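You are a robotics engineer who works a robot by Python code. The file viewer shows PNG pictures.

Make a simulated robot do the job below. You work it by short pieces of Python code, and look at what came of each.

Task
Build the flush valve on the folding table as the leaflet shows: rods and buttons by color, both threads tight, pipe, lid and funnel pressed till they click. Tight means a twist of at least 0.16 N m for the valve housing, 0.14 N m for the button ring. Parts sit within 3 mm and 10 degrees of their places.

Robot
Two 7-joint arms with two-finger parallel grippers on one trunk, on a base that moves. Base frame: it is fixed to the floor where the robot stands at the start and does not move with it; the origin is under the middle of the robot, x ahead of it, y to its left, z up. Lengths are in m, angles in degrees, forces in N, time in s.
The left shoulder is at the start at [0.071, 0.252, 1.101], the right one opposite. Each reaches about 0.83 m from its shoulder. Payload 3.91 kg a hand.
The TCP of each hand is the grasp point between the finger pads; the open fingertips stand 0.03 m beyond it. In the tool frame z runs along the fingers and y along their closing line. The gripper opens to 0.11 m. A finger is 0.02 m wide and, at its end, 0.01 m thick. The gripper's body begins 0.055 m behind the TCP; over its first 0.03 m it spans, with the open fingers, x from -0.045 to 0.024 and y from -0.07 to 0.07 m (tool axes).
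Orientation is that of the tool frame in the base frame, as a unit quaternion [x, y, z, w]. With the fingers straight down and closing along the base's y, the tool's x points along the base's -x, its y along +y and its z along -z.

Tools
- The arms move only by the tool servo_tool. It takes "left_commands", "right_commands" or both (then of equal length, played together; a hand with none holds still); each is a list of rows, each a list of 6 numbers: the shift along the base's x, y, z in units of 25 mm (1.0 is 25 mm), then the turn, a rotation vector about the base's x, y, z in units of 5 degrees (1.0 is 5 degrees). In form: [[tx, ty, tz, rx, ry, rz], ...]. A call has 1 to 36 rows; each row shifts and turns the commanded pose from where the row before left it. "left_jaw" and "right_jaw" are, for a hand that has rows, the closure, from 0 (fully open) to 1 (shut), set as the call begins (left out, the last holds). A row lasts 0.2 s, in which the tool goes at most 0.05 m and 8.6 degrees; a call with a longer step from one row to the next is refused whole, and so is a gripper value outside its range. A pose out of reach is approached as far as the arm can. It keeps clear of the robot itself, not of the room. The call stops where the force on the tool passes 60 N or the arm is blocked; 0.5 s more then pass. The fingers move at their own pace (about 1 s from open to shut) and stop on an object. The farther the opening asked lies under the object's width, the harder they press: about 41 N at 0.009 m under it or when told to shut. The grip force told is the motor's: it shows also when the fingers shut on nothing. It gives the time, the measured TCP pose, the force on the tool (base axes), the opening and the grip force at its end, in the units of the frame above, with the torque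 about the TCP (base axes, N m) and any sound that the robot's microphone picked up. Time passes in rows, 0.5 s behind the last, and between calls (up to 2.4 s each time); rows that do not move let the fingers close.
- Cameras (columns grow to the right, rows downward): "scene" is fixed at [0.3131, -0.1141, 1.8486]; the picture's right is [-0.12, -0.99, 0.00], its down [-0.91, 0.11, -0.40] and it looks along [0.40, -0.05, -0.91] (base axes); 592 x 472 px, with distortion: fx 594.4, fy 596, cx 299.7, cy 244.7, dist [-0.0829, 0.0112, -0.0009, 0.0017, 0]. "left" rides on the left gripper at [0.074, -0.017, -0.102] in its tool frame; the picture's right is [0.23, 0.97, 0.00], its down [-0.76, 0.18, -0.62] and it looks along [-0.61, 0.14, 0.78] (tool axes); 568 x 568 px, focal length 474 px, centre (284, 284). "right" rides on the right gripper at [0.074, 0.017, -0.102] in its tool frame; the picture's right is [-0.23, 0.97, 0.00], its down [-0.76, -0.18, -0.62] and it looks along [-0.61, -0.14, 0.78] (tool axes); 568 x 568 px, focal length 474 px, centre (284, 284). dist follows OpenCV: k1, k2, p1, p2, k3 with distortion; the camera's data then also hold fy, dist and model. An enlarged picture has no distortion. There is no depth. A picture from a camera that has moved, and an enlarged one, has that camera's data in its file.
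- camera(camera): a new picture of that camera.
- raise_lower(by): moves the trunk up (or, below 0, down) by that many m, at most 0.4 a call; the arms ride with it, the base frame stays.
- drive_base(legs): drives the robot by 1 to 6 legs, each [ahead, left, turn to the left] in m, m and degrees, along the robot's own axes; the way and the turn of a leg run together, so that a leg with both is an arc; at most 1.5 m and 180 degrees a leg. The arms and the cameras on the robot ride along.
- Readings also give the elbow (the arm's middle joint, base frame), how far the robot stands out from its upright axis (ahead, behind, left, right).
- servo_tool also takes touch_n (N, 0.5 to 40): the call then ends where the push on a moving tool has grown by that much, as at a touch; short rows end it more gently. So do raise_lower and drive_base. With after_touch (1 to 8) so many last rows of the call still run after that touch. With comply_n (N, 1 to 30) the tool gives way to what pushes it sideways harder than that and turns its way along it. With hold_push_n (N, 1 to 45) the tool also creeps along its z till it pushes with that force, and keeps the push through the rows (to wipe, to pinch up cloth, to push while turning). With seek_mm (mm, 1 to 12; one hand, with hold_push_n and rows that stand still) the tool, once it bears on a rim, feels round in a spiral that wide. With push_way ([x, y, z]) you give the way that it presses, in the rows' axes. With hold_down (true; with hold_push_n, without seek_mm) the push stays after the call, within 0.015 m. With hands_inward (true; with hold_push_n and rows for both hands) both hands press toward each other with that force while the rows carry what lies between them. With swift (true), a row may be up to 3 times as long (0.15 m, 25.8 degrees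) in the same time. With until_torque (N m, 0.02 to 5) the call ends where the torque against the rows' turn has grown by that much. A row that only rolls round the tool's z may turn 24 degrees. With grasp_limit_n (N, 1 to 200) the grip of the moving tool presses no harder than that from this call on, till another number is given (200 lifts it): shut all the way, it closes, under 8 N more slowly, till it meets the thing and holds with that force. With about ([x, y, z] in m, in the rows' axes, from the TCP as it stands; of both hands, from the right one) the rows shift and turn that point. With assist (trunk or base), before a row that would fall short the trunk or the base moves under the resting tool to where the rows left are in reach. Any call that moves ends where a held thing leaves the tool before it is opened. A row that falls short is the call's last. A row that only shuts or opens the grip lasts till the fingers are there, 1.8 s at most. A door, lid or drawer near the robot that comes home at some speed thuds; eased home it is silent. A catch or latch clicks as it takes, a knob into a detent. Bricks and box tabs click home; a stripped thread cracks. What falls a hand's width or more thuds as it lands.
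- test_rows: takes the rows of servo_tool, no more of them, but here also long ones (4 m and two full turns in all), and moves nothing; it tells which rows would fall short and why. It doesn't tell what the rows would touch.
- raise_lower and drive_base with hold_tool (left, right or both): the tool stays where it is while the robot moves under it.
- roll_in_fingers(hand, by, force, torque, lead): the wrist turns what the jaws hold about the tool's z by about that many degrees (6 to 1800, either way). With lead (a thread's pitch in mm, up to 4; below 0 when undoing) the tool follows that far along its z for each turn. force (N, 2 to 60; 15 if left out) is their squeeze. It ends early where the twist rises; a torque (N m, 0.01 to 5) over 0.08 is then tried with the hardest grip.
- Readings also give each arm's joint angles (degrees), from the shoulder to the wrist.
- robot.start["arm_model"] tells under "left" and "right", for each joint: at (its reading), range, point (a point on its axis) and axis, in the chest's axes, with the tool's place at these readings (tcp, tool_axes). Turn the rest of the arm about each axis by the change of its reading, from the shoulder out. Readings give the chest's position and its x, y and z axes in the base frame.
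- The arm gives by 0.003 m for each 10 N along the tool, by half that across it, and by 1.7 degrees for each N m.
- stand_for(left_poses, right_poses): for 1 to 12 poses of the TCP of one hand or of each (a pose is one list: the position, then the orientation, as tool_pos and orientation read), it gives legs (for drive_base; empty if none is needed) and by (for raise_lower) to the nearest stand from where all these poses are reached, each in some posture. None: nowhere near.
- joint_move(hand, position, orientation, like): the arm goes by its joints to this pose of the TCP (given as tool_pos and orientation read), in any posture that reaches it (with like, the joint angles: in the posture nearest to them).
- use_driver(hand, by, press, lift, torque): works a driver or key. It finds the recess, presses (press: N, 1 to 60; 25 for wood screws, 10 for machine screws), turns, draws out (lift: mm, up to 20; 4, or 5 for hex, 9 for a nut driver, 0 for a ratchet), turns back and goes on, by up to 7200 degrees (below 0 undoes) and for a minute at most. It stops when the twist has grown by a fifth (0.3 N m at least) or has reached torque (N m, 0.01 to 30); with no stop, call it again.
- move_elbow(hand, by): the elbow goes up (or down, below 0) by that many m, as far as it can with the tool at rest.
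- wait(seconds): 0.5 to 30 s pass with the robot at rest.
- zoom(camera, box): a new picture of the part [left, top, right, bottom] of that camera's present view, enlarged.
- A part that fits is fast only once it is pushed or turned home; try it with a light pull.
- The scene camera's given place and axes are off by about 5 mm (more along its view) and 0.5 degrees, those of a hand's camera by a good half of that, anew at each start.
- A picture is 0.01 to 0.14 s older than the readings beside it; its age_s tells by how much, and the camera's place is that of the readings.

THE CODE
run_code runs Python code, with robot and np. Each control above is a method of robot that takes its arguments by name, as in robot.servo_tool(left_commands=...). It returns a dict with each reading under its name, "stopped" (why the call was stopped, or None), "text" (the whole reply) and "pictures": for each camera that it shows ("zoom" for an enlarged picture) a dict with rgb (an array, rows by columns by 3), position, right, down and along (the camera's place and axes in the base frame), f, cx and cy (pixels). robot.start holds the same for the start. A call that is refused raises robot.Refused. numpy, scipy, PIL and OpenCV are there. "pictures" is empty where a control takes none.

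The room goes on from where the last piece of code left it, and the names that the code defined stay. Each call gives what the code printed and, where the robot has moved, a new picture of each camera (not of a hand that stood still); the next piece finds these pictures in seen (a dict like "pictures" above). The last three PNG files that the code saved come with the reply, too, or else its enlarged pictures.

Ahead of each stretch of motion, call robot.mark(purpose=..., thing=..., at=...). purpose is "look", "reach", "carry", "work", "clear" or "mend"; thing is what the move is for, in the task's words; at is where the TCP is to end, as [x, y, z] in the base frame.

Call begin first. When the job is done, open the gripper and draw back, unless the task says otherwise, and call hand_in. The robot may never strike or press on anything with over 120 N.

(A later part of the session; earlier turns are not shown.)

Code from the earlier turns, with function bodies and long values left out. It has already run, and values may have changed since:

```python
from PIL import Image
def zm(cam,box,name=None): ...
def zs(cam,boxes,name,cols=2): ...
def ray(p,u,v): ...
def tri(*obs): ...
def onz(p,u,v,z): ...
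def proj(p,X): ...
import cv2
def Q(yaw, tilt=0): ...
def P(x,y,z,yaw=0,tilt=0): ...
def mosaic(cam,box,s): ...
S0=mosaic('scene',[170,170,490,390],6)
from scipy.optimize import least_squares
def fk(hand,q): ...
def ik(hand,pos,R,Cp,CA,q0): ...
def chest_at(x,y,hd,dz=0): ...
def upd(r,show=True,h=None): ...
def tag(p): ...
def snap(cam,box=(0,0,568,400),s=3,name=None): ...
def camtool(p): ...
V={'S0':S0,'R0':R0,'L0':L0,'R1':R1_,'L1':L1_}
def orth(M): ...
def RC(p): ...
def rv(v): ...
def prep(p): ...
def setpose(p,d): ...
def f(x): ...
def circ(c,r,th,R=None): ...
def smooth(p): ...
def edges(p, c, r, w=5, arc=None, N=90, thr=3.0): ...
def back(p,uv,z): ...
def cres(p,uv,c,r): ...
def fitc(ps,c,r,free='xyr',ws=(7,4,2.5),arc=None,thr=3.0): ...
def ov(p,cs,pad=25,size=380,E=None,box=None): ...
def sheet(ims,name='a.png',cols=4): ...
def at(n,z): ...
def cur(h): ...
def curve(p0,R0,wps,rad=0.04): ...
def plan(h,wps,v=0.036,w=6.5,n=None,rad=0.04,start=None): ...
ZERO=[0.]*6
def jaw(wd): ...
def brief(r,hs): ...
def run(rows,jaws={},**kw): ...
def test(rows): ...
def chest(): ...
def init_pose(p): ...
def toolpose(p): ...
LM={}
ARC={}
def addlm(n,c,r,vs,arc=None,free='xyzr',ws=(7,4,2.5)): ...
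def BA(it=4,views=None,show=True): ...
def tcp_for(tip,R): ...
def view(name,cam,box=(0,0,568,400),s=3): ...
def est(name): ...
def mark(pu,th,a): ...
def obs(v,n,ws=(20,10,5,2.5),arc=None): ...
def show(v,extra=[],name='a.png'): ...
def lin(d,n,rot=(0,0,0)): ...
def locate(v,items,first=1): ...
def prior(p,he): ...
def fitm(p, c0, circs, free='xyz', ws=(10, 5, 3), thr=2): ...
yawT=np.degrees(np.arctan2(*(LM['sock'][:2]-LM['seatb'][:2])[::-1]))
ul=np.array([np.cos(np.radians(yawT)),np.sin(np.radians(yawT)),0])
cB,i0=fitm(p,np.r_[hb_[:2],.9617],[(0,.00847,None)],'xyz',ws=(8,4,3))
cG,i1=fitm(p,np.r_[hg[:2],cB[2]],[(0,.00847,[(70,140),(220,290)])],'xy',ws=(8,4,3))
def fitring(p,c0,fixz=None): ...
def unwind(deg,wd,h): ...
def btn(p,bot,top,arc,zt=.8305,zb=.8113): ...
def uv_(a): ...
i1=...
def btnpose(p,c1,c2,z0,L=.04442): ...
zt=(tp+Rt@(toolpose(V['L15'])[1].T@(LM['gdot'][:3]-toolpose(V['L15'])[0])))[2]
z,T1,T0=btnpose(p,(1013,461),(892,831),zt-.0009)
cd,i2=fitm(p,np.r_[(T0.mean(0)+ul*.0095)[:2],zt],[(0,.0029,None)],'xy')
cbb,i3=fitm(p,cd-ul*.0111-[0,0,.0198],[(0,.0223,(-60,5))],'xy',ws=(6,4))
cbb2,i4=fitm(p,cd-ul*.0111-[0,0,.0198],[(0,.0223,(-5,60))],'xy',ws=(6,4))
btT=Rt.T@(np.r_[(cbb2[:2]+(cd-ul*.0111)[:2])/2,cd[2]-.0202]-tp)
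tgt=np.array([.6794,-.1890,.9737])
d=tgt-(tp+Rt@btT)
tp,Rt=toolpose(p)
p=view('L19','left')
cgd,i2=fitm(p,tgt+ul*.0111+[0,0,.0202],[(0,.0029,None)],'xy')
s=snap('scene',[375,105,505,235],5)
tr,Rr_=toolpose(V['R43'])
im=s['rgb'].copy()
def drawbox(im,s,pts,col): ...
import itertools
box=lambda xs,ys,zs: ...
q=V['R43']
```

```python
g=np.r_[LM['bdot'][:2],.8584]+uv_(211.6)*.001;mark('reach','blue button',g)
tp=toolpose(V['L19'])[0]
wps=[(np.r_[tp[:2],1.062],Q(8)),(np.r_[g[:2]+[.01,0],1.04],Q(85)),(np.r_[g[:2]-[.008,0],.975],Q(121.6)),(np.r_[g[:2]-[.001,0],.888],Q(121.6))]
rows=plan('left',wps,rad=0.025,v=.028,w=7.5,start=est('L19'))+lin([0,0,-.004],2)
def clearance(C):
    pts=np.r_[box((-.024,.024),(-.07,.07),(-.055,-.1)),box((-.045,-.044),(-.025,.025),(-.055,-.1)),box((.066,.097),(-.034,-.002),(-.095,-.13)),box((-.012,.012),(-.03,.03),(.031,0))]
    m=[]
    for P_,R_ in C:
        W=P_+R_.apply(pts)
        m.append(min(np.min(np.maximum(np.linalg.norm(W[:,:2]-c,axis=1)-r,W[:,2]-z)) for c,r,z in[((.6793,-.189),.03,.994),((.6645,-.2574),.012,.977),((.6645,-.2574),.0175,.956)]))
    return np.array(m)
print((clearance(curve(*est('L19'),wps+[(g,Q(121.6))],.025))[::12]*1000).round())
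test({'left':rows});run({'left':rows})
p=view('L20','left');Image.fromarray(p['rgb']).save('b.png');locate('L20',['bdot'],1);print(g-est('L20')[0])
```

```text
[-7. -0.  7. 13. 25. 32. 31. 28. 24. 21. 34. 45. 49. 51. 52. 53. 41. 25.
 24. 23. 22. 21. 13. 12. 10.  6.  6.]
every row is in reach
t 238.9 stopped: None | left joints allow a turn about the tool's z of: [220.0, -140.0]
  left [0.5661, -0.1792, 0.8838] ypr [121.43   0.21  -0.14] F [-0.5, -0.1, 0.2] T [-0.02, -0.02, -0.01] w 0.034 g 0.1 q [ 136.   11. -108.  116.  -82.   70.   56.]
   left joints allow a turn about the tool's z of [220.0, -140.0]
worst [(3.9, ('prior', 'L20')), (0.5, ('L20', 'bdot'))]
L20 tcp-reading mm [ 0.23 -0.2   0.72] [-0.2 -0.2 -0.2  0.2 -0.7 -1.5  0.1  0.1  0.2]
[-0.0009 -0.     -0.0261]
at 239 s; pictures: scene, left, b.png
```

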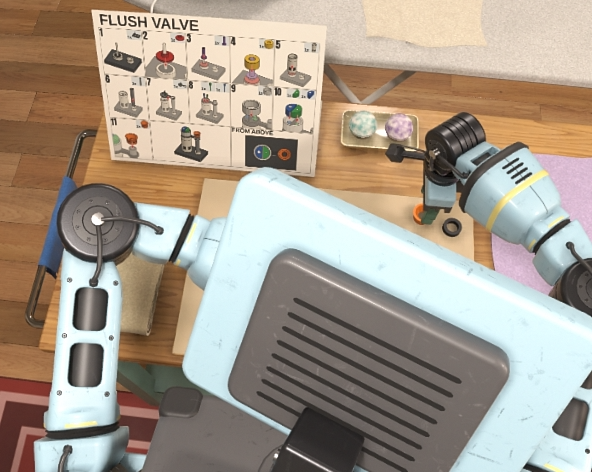

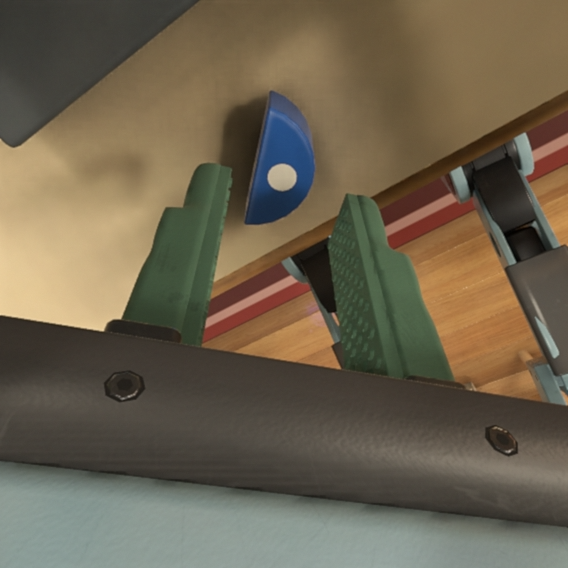

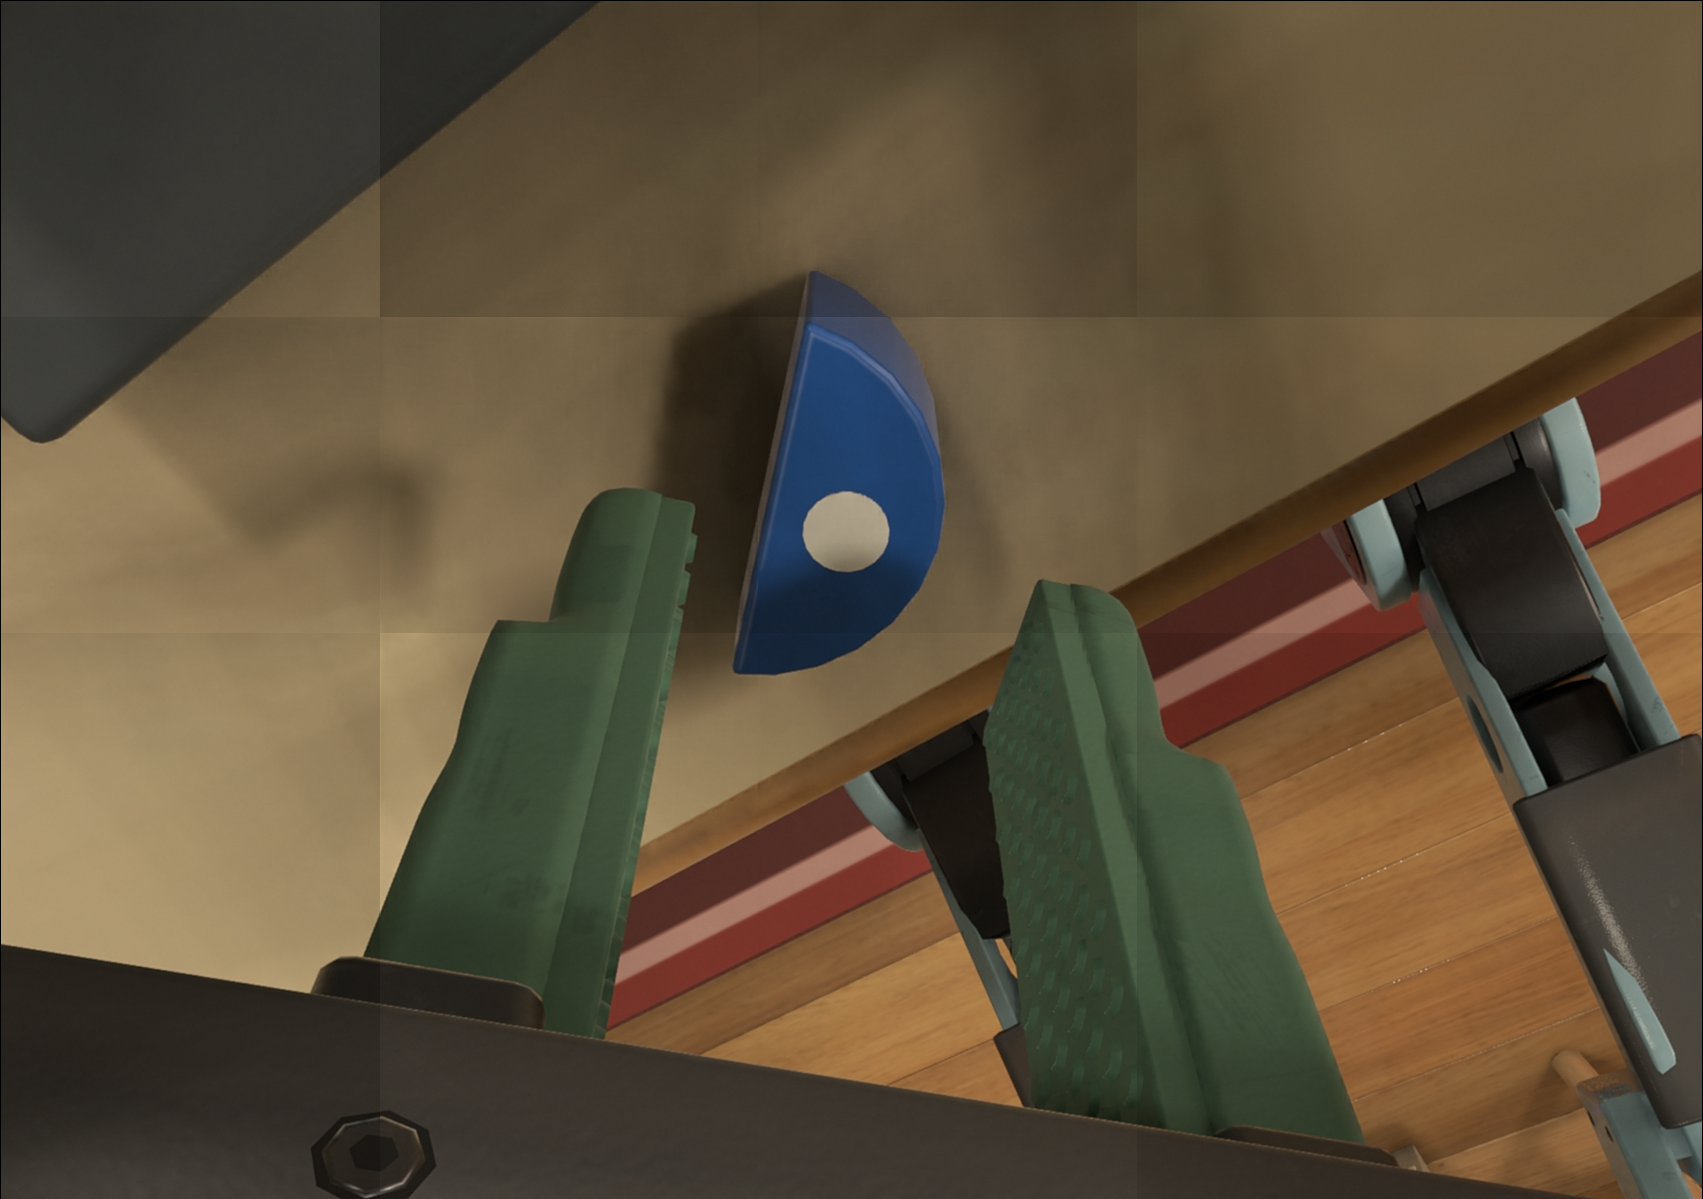

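```python
d=g-est('L20')[0]
r=run({'left':lin([d[0]*.8,d[1]*.8,d[2]*.85],5)+lin([0,0,d[2]*.15],2)},touch_n=4);assert r['stopped'] is None
p=view('L21','left');locate('L21',['bdot'],1);d=g-est('L21')[0];print(d);assert np.linalg.norm(d)<.003
cbd,i=fitm(p,LM['bdot'][:3],[(0,LM['bdot'][3],None)],'xyz');print(LM['bdot'])
r=run({'left':lin(d*.8,1)+[ZERO]*3},{'left':1.0},grasp_limit_n=20)
assert .017<r['left_gripper_width']<.022
p=view('L22','left');Image.fromarray(p['rgb'][300:1000,500:1200]).save('c.png');locate('L22',['bdot'],1)
cbd,i=fitm(p,LM['bdot'][:3],[(0,LM['bdot'][3],None)],'xyz')
```

```text
t 240.8 stopped: None | left joints allow a turn about the tool's z of: [230.0, -130.0]
  left [0.5635, -0.1795, 0.8585] ypr [121.43   0.21  -0.14] F [-0.3, 0.4, -0.4] T [0.02, -0.02, 0.0] w 0.034 g 0.1 q [ 133.   10. -111.  116.  -86.   68.   57.]
   left joints allow a turn about the tool's z of [230.0, -130.0]
worst [(2.4, ('prior', 'L21')), (1.5, ('L21', 'bdot'))]
L21 tcp-reading mm [-0.12 -0.    0.36] [-0.1 -0.1 -0.1  0.1 -0.7 -1.3  0.1  0.   0.1]
[ 0.0021  0.0001 -0.0005]
fit [ 566.5  -179.1   832.49] in tool [ 1.38 -2.81 26.37] res 0.026
[ 0.5663 -0.1789  0.8319  0.0051]
t 241.8 stopped: None | left joints allow a turn about the tool's z of: [230.0, -130.0]
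  left [0.5649, -0.1785, 0.8583] ypr [121.43   0.21  -0.14] F [-0.3, -0.7, 0.9] T [0.01, 0.04, -0.04] w 0.0197 g 18.3 q [ 133.   10. -111.  116.  -86.   68.   57.]
   left_mean force [-0.35, 0.28, 0.23]
   left joints allow a turn about the tool's z of [230.0, -130.0]
worst [(1.5, ('prior', 'L22')), (1.1, ('L22', 'bdot'))]
L22 tcp-reading mm [ 0.41 -0.01 -0.27] [ 0.1  0.3 -0.3  0.2 -0.6 -0.5 -0.2 -0.4  0.3]
fit [ 566.46 -179.05  832.36] in tool [ 1.17 -0.64 25.67] res 0.026
at 242 s; pictures: scene, left, c.png
```

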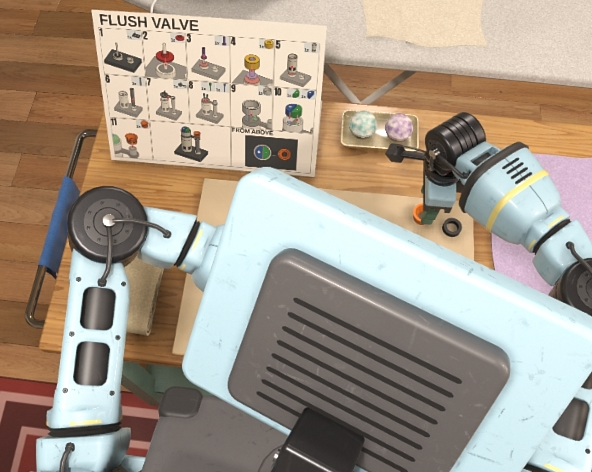

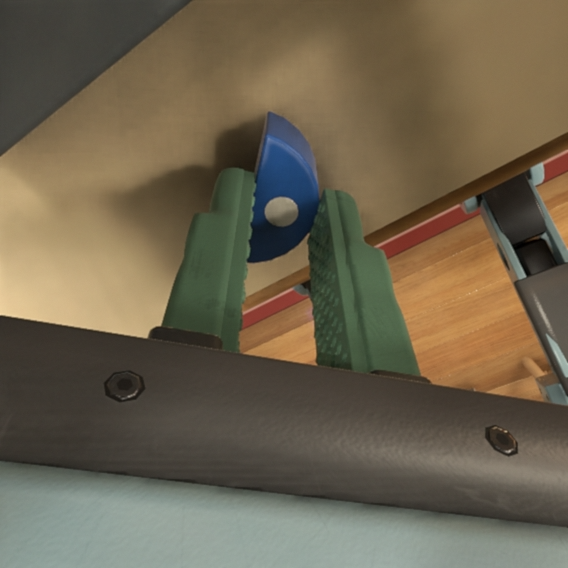

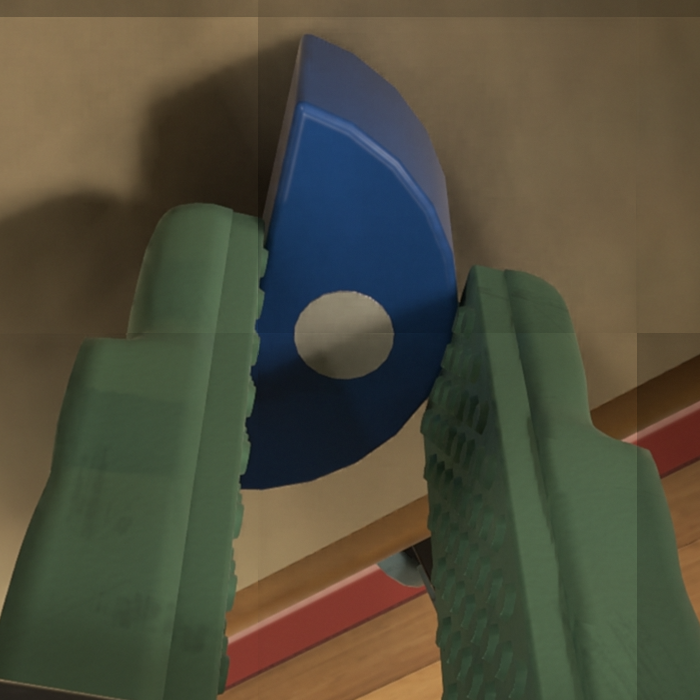

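```python
p0=g.copy()
g=np.r_[tgt[:2],1.052]-ul*.012+uv_(yawT+90)*.001;mark('carry','blue button',[g[0],g[1],1.026])
wps=[(np.r_[p0[:2]-[.01,0],.975],Q(121)),(np.r_[p0[:2]+[.005,0],1.07],Q(75)),(g+[0,0,.02],Q(yawT+96)),(g,Q(yawT+90))]
rows=plan('left',wps,rad=0.03,v=.028,w=7.5,start=(p0,cur('left')[1]))+lin([0,0,-.004],1)+lin([0,0,-.002],1)
print((clearance(curve(p0,cur('left')[1],wps,.03))[::12]*1000).round())
run({'left':rows})
p=view('L23','left');Image.fromarray(p['rgb']).save('b.png')
locate('L23',['Pi','hb',('sock',[(60,130),(230,300)])],1);tp,Rt=toolpose(p)
tq,Rq=toolpose(V['L22']);dT=Rq.T@(LM['bdot'][:3]-tq)
cd,i1=fitm(p,tp+Rt@dT,[(0,.0051,None)],'xy');print(dT,'centre',cd+ul*.0105)
cbb,i2=fitm(p,cd+ul*.0105-[0,0,.0198],[(0,.0223,(-85,-30))],'xy',ws=(6,4))
cg2,i3=fitm(p,cgd,[(0,.0029,None)],'xy');sheet([i1,i2,i3])
```

```text
[ 6. 13. 22. 24. 26. 46. 57. 56. 55. 54. 48. 43. 46. 46. 46. 46. 45. 41.
 36. 33. 30.]
t 247.5 stopped: None | left joints allow a turn about the tool's z of: [70.0, -290.0]
  left [0.684, -0.1788, 1.0449] ypr [-11.93  -0.02   0.23] F [0.8, 0.4, 0.4] T [0.0, 0.0, 0.02] w 0.0197 g 17.3 q [ 135.   16.  -85.   92.  -75.   98. -101.]
   left joints allow a turn about the tool's z of [70.0, -290.0]
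worst [(10.3, ('prior', 'L23')), (0.3, ('L23', 'Pi')), (0.2, ('L23', 'hb')), (0.1, ('L23', 'sock'))]
L23 tcp-reading mm [-0.02  1.16  0.74] [-0.1  1.   0.4 -0.8  0.2 -2.2 -0.  -0.4 -0.5]
fit [ 682.91 -177.93 1019.55] in tool [ 0.93 -0.59 26.09] res 0.054
[ 0.0009 -0.0006  0.0261] centre [ 0.6807 -0.1882  1.0195]
fit [ 680.44 -188.55  999.75] in tool [  1.12 -11.56  45.85] res 0.065
fit [ 677.13 -199.79  993.9 ] in tool [  2.03 -23.27  51.66] res 0.029
at 247 s; pictures: scene, left, b.png, a.png
```

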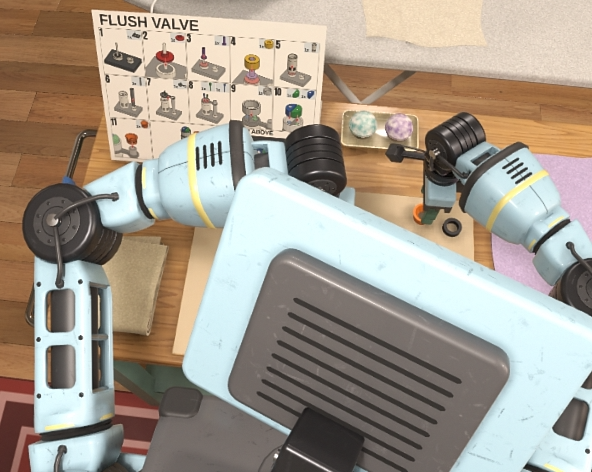

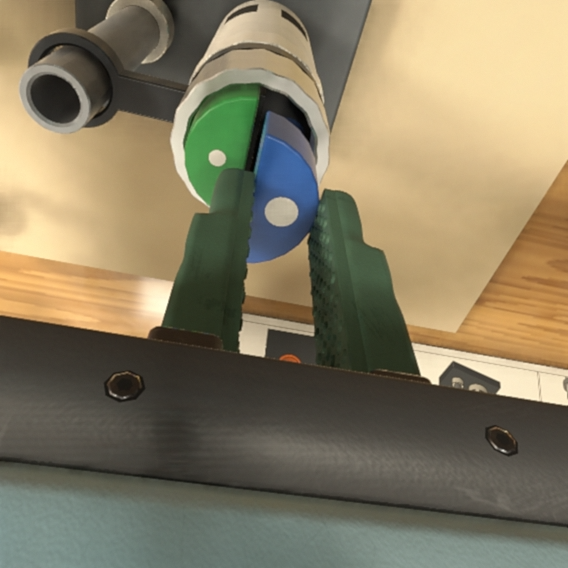

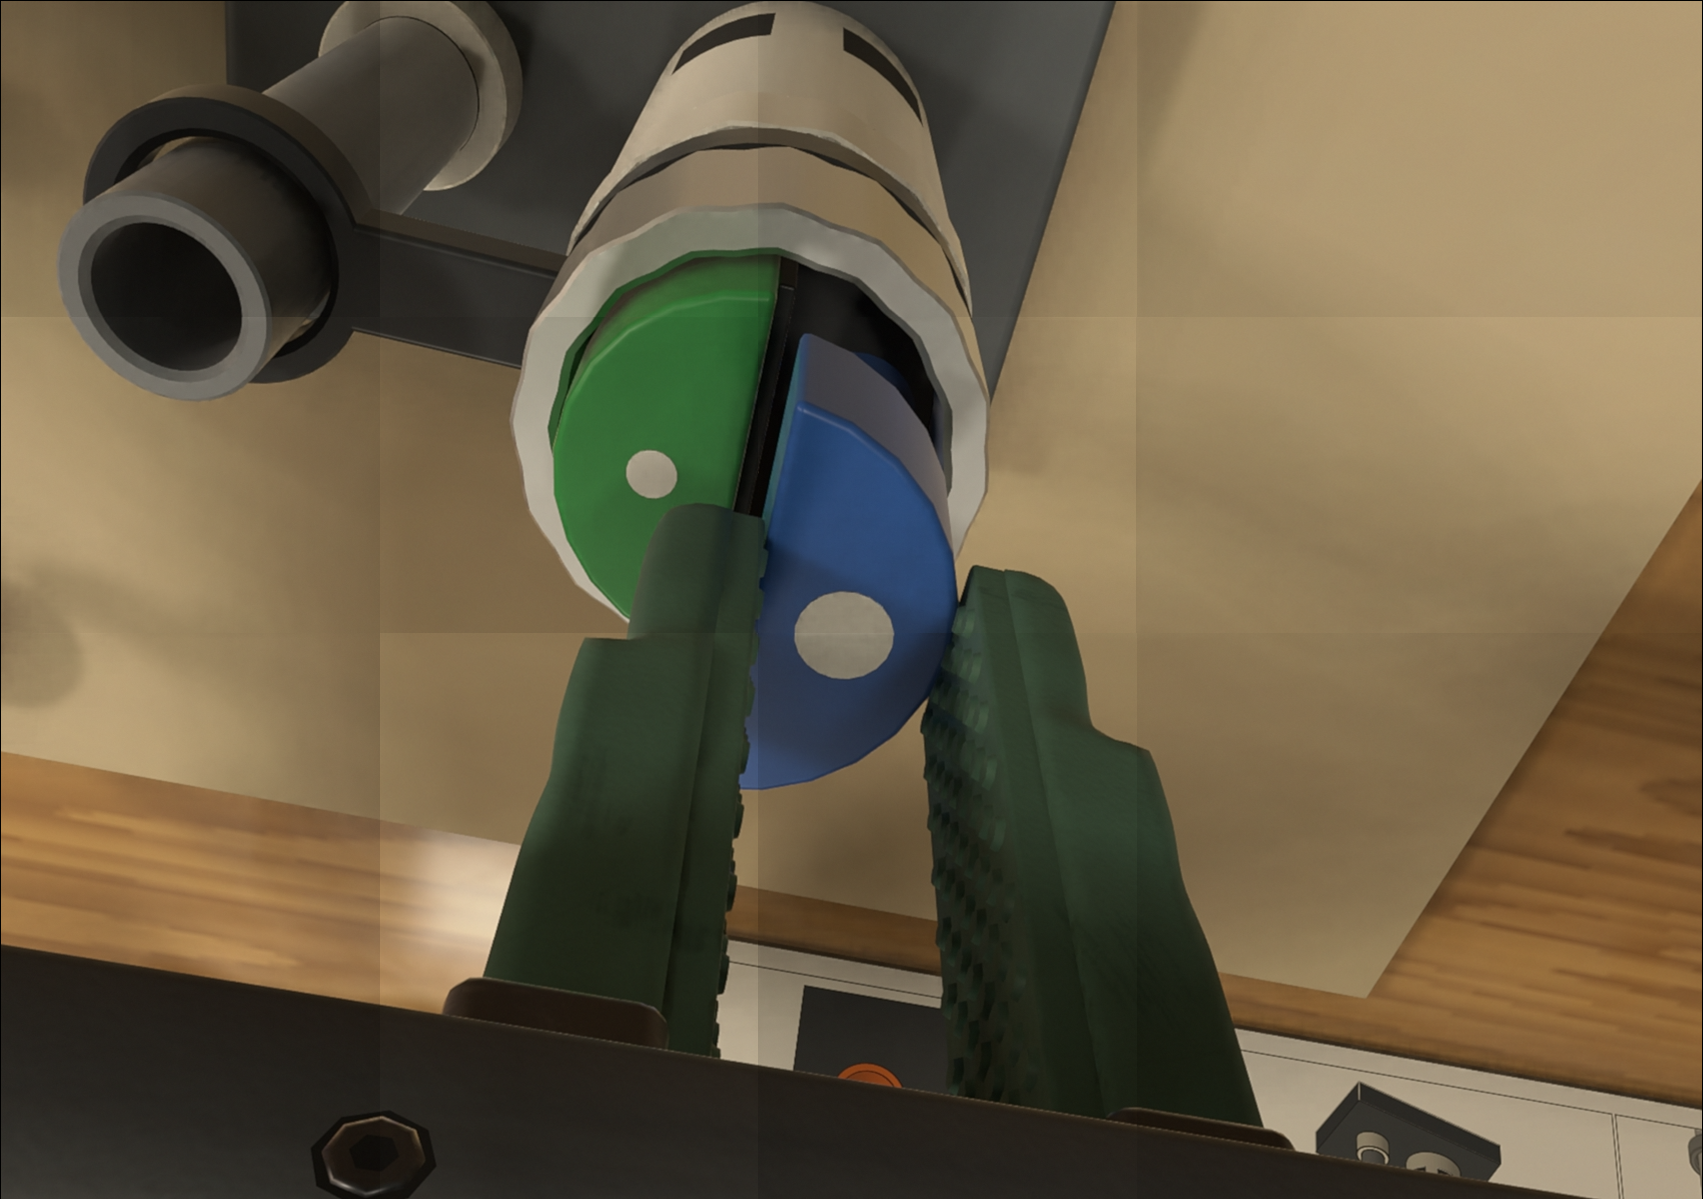

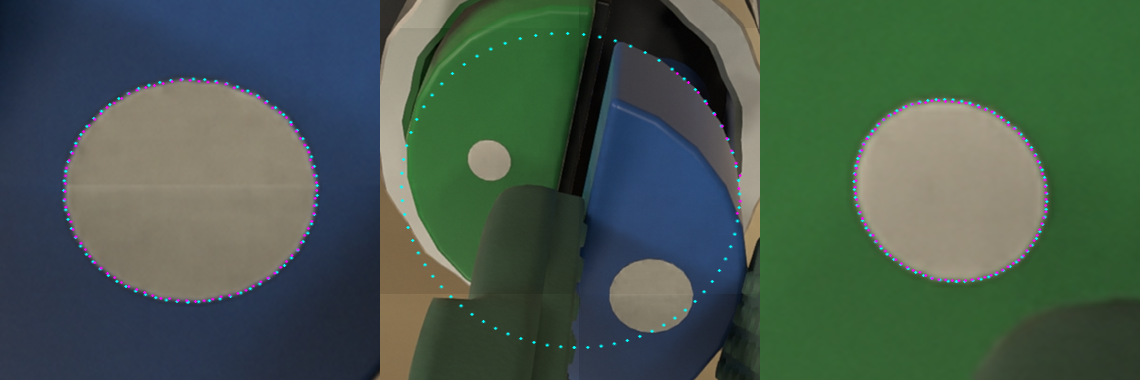

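```python
btT=Rt.T@(np.r_[(cbb[:2]+(cd+ul*.011)[:2])/2,cd[2]-.0202]-tp)
d=tgt-(tp+Rt@btT)
r=run({'left':lin([d[0]*.85,d[1]*.85,-.004],1,(0,0,-.2))+lin([0,0,-.009],3)})
p=view('L24','left');locate('L24',['Pi','hb',('sock',[(60,130),(230,300)])],1);tp,Rt=toolpose(p)
d=tgt-(tp+Rt@btT);print(d,tp);assert np.linalg.norm(d[:2])<.002
r=run({'left':lin([d[0]*.9,d[1]*.9,-.0005],1)+lin([0,0,1.0252-tp[2]+.0005],4)+[ZERO]*2},touch_n=3,comply_n=1.5)
p=view('L25','left');locate('L25',['Pi','hb',('sock',[(60,130),(230,300)])],1);tp,Rt=toolpose(p);print(tgt-(tp+Rt@btT),tp)
Image.fromarray(p['rgb'][150:900,400:1150]).save('b.png')
```

```text
t 248.6 stopped: None | left joints allow a turn about the tool's z of: [70.0, -290.0]
  left [0.6819, -0.1778, 1.0309] ypr [-12.52  -0.14   0.22] F [-1.3, 0.1, -0.5] T [0.01, 0.02, -0.01] w 0.0197 g 17.8 q [ 134.   16.  -86.   93.  -76.   97. -101.]
   left joints allow a turn about the tool's z of [70.0, -290.0]
worst [(10.5, ('prior', 'L24')), (0.4, ('L24', 'hb')), (0.2, ('L24', 'sock')), (0.1, ('L24', 'Pi'))]
L24 tcp-reading mm [ 0.64 -0.65  0.83] [-0.6  0.   0.5 -2.3 -0.6 -1.3  0.2  0.6 -0.3]
[ 0.0005  0.0004 -0.0118] [ 0.6825 -0.1785  1.0317]
t 250.2 stopped: None | left joints allow a turn about the tool's z of: [70.0, -290.0]
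  left [0.6826, -0.1767, 1.0258] ypr [-12.52  -0.14   0.22] F [-0.5, 0.8, 0.4] T [0.0, -0.02, -0.01] w 0.0197 g 18.0 q [ 133.   16.  -86.   94.  -77.   97. -101.]
   left_mean force [-0.07, -0.62, -0.47]
   left joints allow a turn about the tool's z of [70.0, -290.0]
worst [(4.2, ('prior', 'L25')), (0.5, ('L25', 'hb')), (0.2, ('L25', 'Pi')), (0.2, ('L25', 'sock'))]
L25 tcp-reading mm [ 0.2  -1.02 -0.35] [-0.4 -0.   0.3 -1.2  0.4  0.1 -0.2  0.7 -0. ]
[ 0.0002 -0.0003 -0.0055] [ 0.6828 -0.1777  1.0254]
at 250 s; pictures: scene, left, b.png
```

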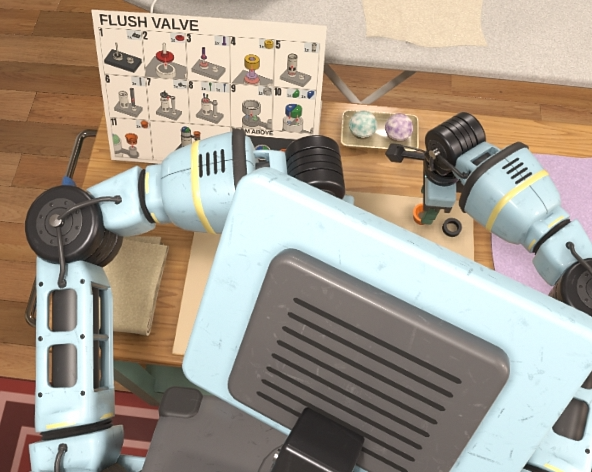

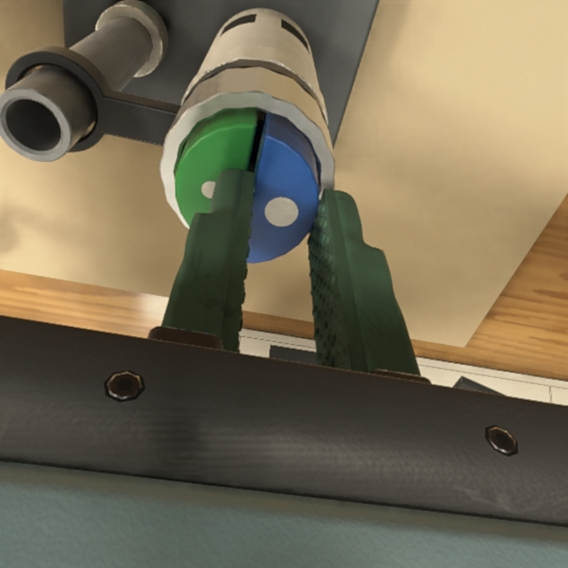

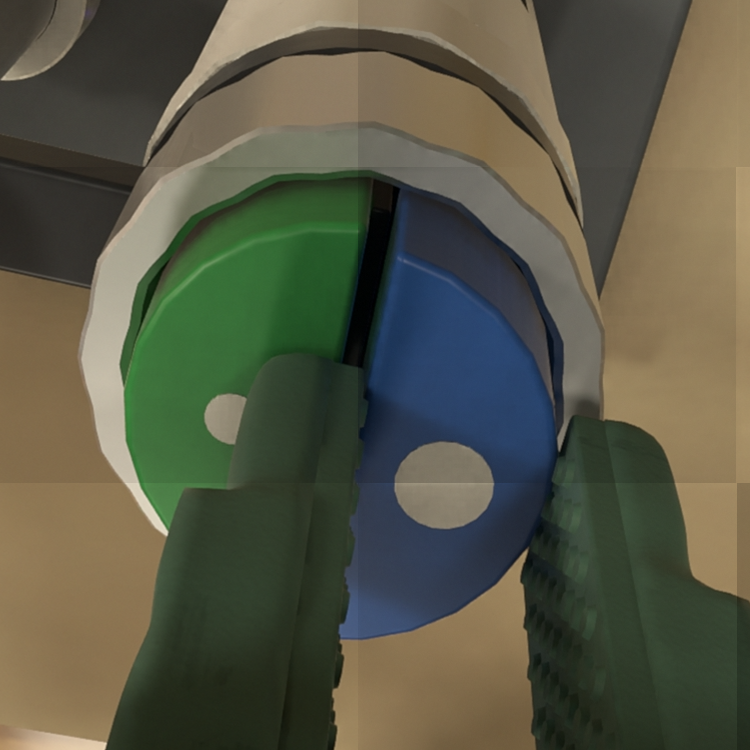

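```python
mark('clear','blue button',[.66,.04,1.07])
run({'left':[ZERO]},{'left':jaw(.028)})
p=view('L26','left');locate('L26',['Pi','hb',('sock',[(60,130),(230,300)])],1)
exp=tgt-ul*.011+[0,0,.0202]
c,i1=fitm(p,exp,[(0,.00505,None)],'xy',ws=(16,8,3));print(c-exp)
c,i2=fitm(p,c,[(0,.00505,None)],'xyz',ws=(4,3));print(c-exp)
Image.fromarray(p['rgb'][150:900,400:1150]).save('b.png')
```

```text
t 250.8 stopped: None | left joints allow a turn about the tool's z of: [70.0, -290.0]
  left [0.6827, -0.1766, 1.0258] ypr [-12.52  -0.14   0.22] F [-0.2, -0.3, 0.4] T [0.02, 0.02, 0.02] w 0.0278 g 0.1 q [ 133.   16.  -86.   94.  -77.   97. -101.]
   left_mean force [0.19, 0.19, 0.17]
   left joints allow a turn about the tool's z of [70.0, -290.0]
worst [(4.7, ('prior', 'L26')), (0.6, ('L26', 'hb')), (0.3, ('L26', 'sock')), (0.2, ('L26', 'Pi'))]
L26 tcp-reading mm [ 0.15 -1.11 -0.31] [-0.4 -0.   0.4 -1.3  0.4  0.1 -0.2  0.6  0. ]
fit [ 681.54 -177.78  993.9 ] in tool [ 1.19 -0.45 31.6 ] res 0.001
[-0.0002  0.0005  0.    ]
fit [ 681.45 -177.78  994.07] in tool [ 1.27 -0.47 31.43] res 0.005
[-0.0003  0.0005  0.0002]
at 251 s; pictures: scene, left, b.png
```

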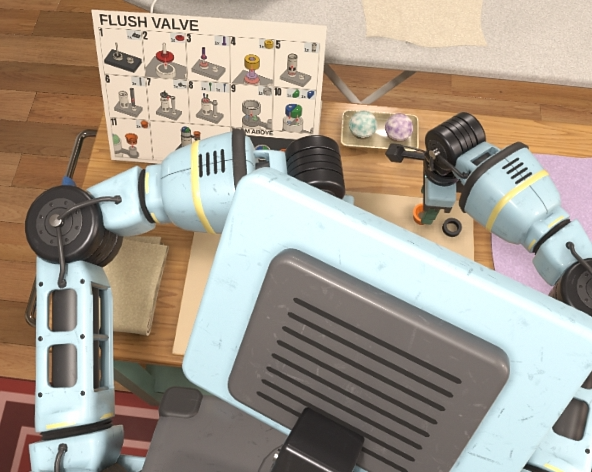

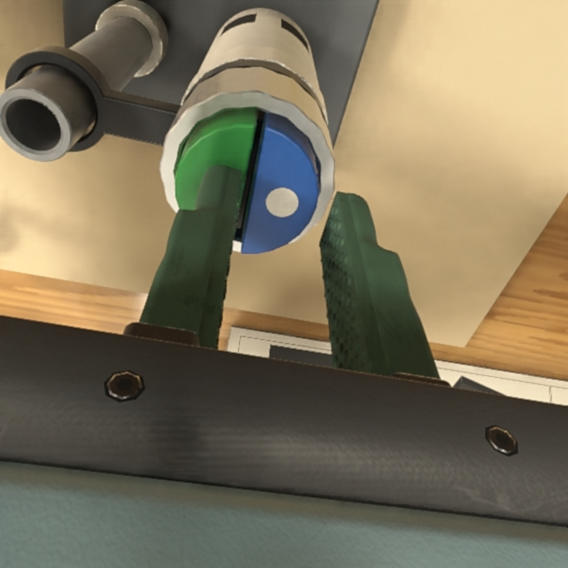

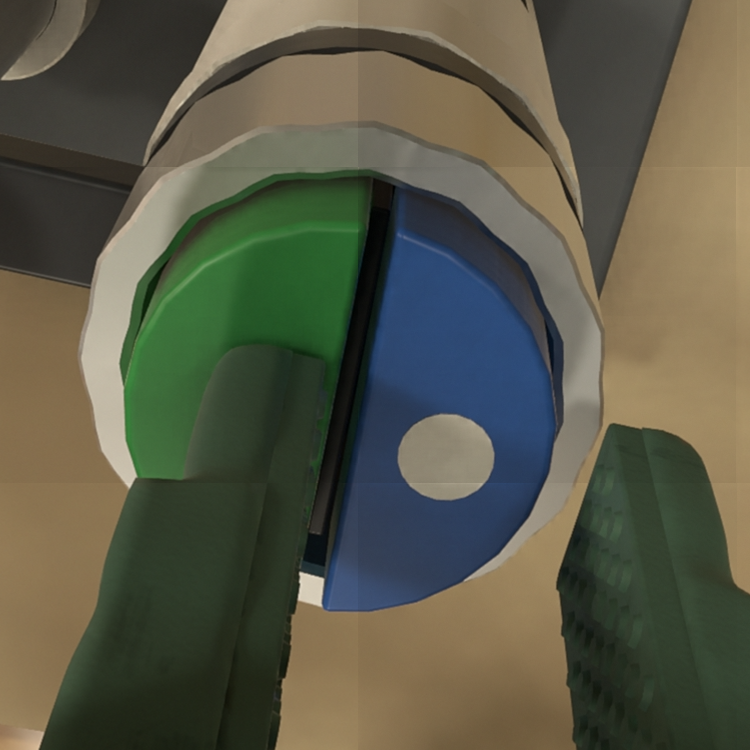

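```python
tp=toolpose(V['L26'])[0]
mark('clear','blue button',[.59,-.01,1.08])
rows=plan('left',[(np.r_[tp[:2],1.075],Q(-15)),((.59,-.01,1.08),Q(-65,15))],rad=0.03,v=.03,start=est('L26'))
test({'left':rows});run({'left':rows})
p=view('R44','right');locate('R44',['fun',('hold',(80,280)),'gh'],1)
c,r_,E,e=fitc([V[v] for v in('R3','R15','R16','R26','R31','R44')],np.r_[LM['fun'][:2],.8118],.016,'r',arc=(-60,60));print(c,r_,e)
c,r_,E,e=fitc([V[v] for v in('R2','R24','R25','R44')],np.r_[LM['fun'][:2],.8213],.0085,'zr',arc=(90,270));print(c,r_,e,LM['fun'])
g=np.r_[LM['fun'][:2],.852];mark('reach','funnel',g);d=g-est('R44')[0];print(d);assert np.linalg.norm(d[:2])<.004
run({'right':lin([d[0]*.7,d[1]*.7,d[2]*.85],4)+lin([0,0,d[2]*.15],2)})
p=view('R45','right');locate('R45',['fun',('hold',(80,280))],1);d=g-est('R45')[0];print(d);show('R45')
```

```text
every row is in reach
t 253.7 stopped: None | left joints allow a turn about the tool's z of: [30.0, -320.0]
  left [0.5879, -0.0096, 1.0778] ypr [-65.01  15.01  -0.25] F [-0.6, 0.5, 0.1] T [0.02, -0.03, -0.01] w 0.0278 g 0.2 q [ 132.   52.  -67.  135.  -69.   95. -145.]
   left joints allow a turn about the tool's z of [30.0, -320.0]
worst [(2.3, ('prior', 'R44')), (0.3, ('R44', 'fun')), (0.2, ('R44', 'hold')), (0.1, ('R44', 'gh'))]
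R44 tcp-reading mm [0.41 0.49 0.12] [ 0.2 -0.2 -0.8 -0.5 -0.5  0.3 -0.3  0.4  0.4]
[ 0.7964 -0.4158  0.8118] 0.015794911783244624 0.07390089673859832
[ 0.7964 -0.4158  0.8216] 0.00846943733868385 0.0010696728081349693 [ 0.7964 -0.4158  0.8336  0.02  ]
[-0.0017  0.0009 -0.0341]
t 255.4 stopped: None | right joints allow a turn about the tool's z of: [220.0, -120.0]
  right [0.7975, -0.4151, 0.8516] ypr [-102.02   -0.      0.  ] F [-0.1, -0.1, -0.3] T [-0.03, 0.0, -0.01] w 0.0538 g 0.0 q [118.  23. -98.  63. -87.  81. -51.]
   right joints allow a turn about the tool's z of [220.0, -120.0]
worst [(3.5, ('prior', 'R45')), (0.6, ('R45', 'fun')), (0.3, ('R45', 'hold'))]
R45 tcp-reading mm [-0.87 -0.81 -0.17] [ 0.4 -0.3 -0.7 -0.3 -0.5 -0.2 -0.2  0.4  0.1]
[-0.0002  0.0001  0.0006]
at 255 s; pictures: scene, right, left, a.png
```

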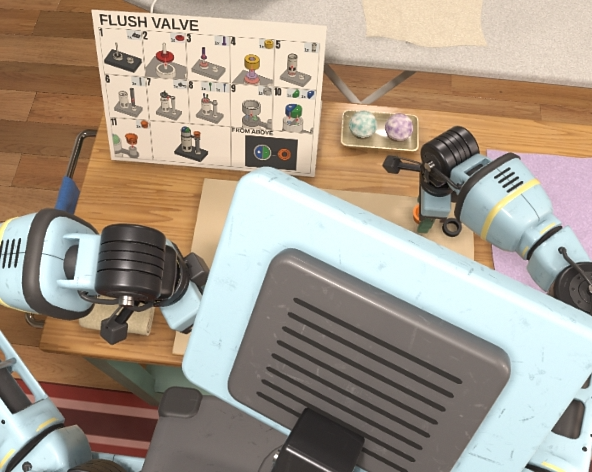

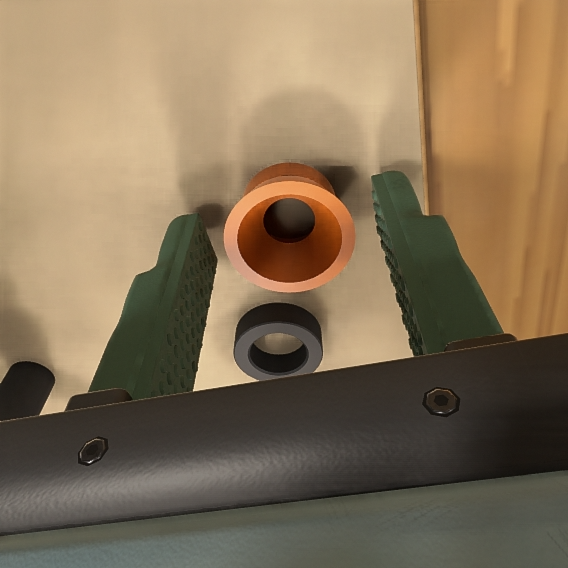

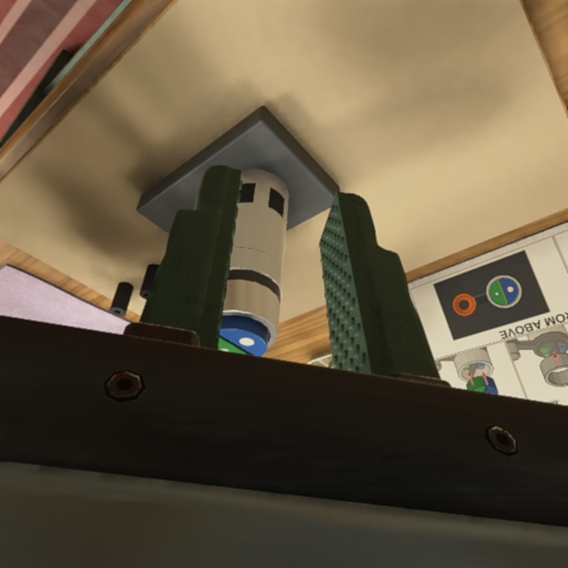

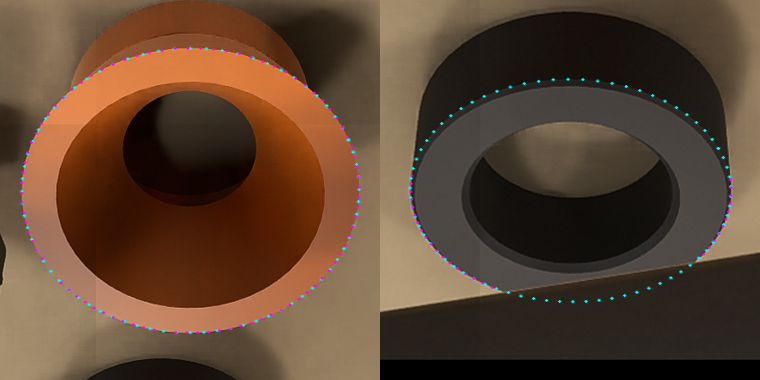

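```python
print(LM.keys())
for k in ['Pi','Po','sock','hb','bh','gh','hold','fun']:
    print(k, LM[k])
print(cur('right'))
from PIL import Image
p=robot.camera(camera='right')['pictures']['right']
Image.fromarray(p['rgb']).save('r_now.png')
p=robot.camera(camera='left')['pictures']['left']
Image.fromarray(p['rgb']).save('l_now.png')
```

```text
dict_keys(['seat', 'sock', 'puri', 'red', 'fun', 'yel', 'yeli', 'houb', 'lb', 'lg', 'lr', 'bdot', 'gdot', 'ring', 'brod', 'grod', 'red2', 'seati', 'purf', 'puro', 'reds', 'seatb', 'pipei', 'pipeo', 'hold', 'lf', 'hb', 'gh', 'bh', 'Lb', 'Lf', 'Pi', 'Po'])
Pi [ 0.6645 -0.2571  0.9763  0.0084]
Po [ 0.6644 -0.2574  0.977   0.0117]
sock [ 0.6645 -0.2574  0.8541  0.017 ]
hb [ 0.6793 -0.189   0.8375  0.029 ]
bh [ 0.6672 -0.3859  0.8121  0.01  ]
gh [ 0.6544 -0.4445  0.8121  0.01  ]
hold [ 0.7667 -0.4689  0.8231  0.018 ]
fun [ 0.7964 -0.4158  0.8336  0.02  ]
(array([ 0.7975, -0.4151,  0.8516]), Rotation.from_matrix(array([[ 0.2082,  0.9781,  0.    ],
                            [ 0.9781, -0.2082,  0.    ],
                            [ 0.    ,  0.    , -1.    ]])))
at 255 s; pictures: r_now.png, l_now.png
```

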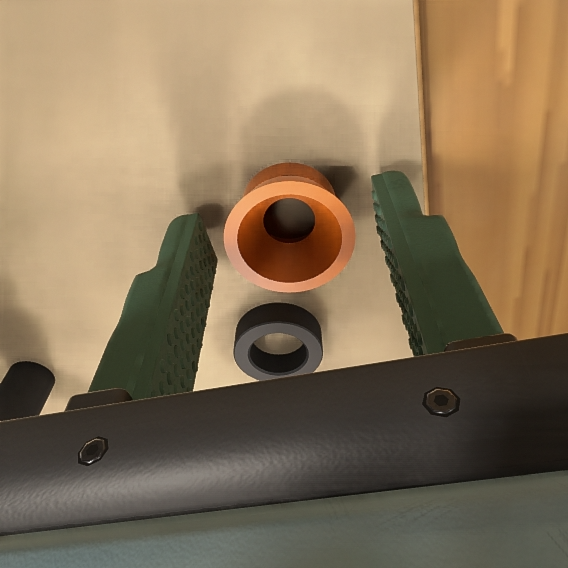

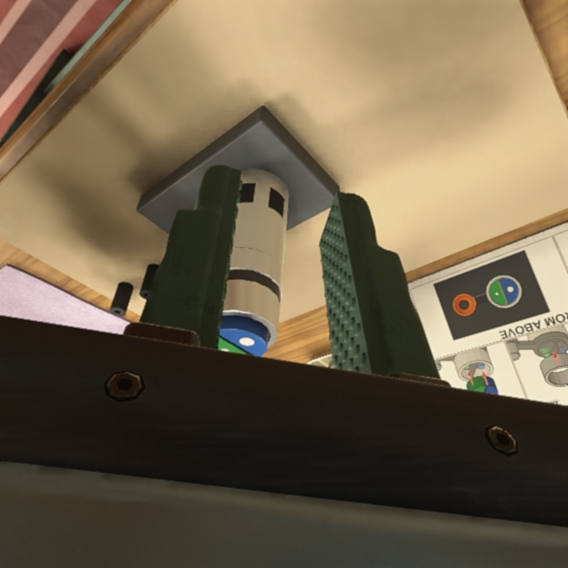

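```python
mark('reach','funnel',[0.7964,-0.4158,0.852])
run({'right':[ZERO]},{'right':jaw(0.029)},grasp_limit_n=40)
p=view('R46','right')
locate('R46',['hold','fun'],2)
print(est('R46')[0], est('R46')[1].as_matrix().round(4))
c,img=fitm(p,LM['fun'][:3],[(0,0.020,None)],'xyz',(10,5,3))
show('R46',[img])
```

```text
t 255.9 stopped: None | right joints allow a turn about the tool's z of: [220.0, -120.0]
  right [0.7975, -0.415, 0.8515] ypr [-102.02   -0.      0.  ] F [0.5, 0.1, 0.1] T [0.0, -0.02, -0.03] w 0.0371 g 34.8 q [118.  23. -98.  63. -87.  81. -51.]
   right_mean force [-0.17, -0.06, 0.27]
   right joints allow a turn about the tool's z of [220.0, -120.0]
worst [(2.8, ('prior', 'R46')), (0.7, ('R46', 'fun')), (0.2, ('R46', 'hold'))]
R46 tcp-reading mm [-0.87 -0.55 -0.29] [ 0.4 -0.3 -0.6 -0.3 -0.3 -0.3 -0.2  0.3  0.2]
[ 0.7966 -0.4155  0.8512] [[ 0.2092  0.9779  0.0005]
 [ 0.9779 -0.2092  0.0007]
 [ 0.0008  0.0004 -1.    ]]
fit [ 796.46 -415.75  833.7 ] in tool [-0.24 -0.14 17.5 ] res 0.027
at 256 s; pictures: scene, right, a.png
```

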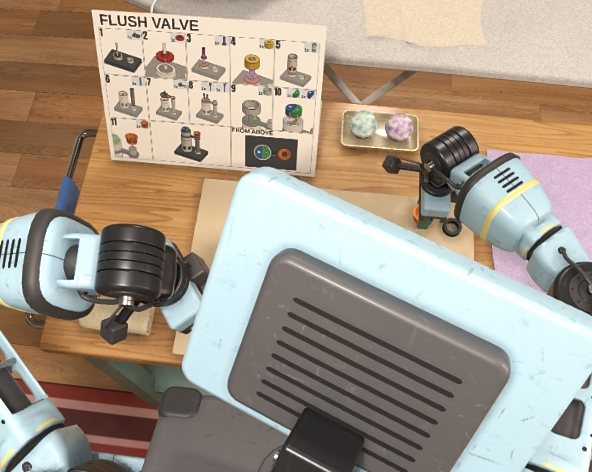

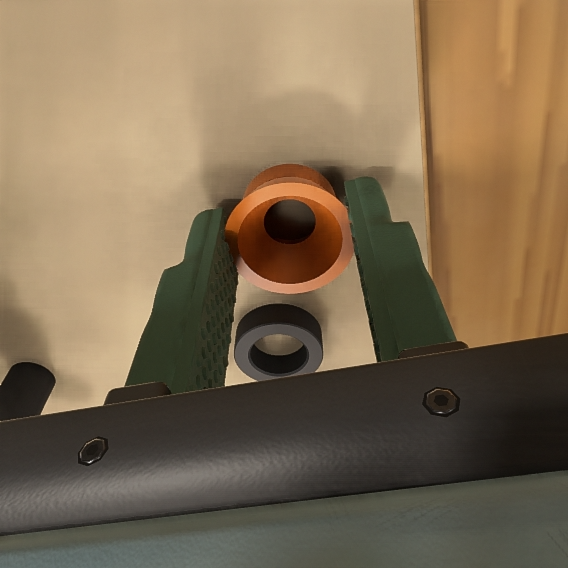

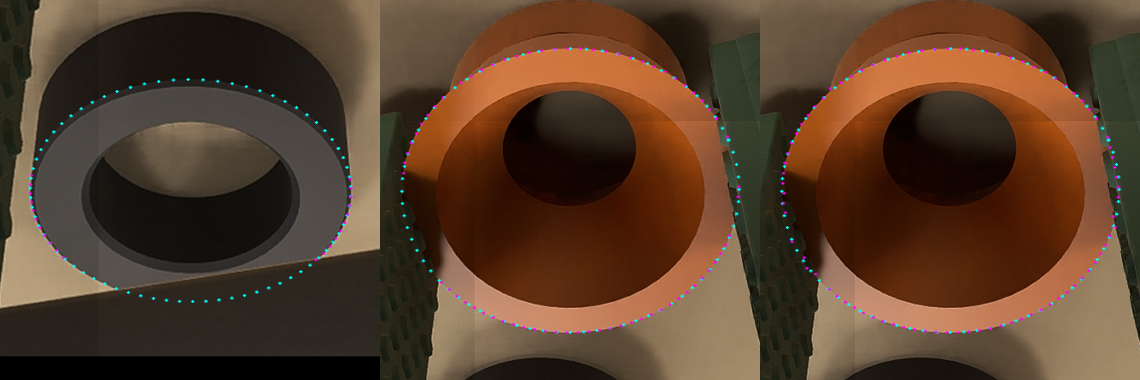

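```python
p0,R0=est('R46')
fin=np.array([-0.24,-0.14,17.5])/1000
P=np.array([0.66445,-0.25725])
Rg=Q(yawT)
off=Rg.apply(fin)
hov=np.array([P[0]-off[0],P[1]-off[1],1.050])
rows=plan('right',[(p0+[0,0,0.05],Rg),(np.array([0.715,-0.318,1.056]),Rg),(hov+[0,0,0.004],Rg)],v=0.034,rad=0.04,start=(p0,R0))+lin([0,0,-.003],1)+lin([0,0,-.001],1)
print(len(rows)); test({'right':rows})
mark('carry','funnel',[hov[0],hov[1],1.017])
run({'right':rows})
p=view('R47','right')
Image.fromarray(p['rgb']).save('a.png')
```

```text
14
every row is in reach
t 258.9 stopped: None | right joints allow a turn about the tool's z of: [200.0, -160.0]
  right [0.6656, -0.2575, 1.0497] ypr [-102.02   -0.      0.  ] F [0.4, -0.1, 0.2] T [0.02, 0.01, -0.01] w 0.0371 g 35.2 q [138.  21. -89.  96. -72.  96. -15.]
   right joints allow a turn about the tool's z of [200.0, -160.0]
at 259 s; pictures: scene, right, a.png
```

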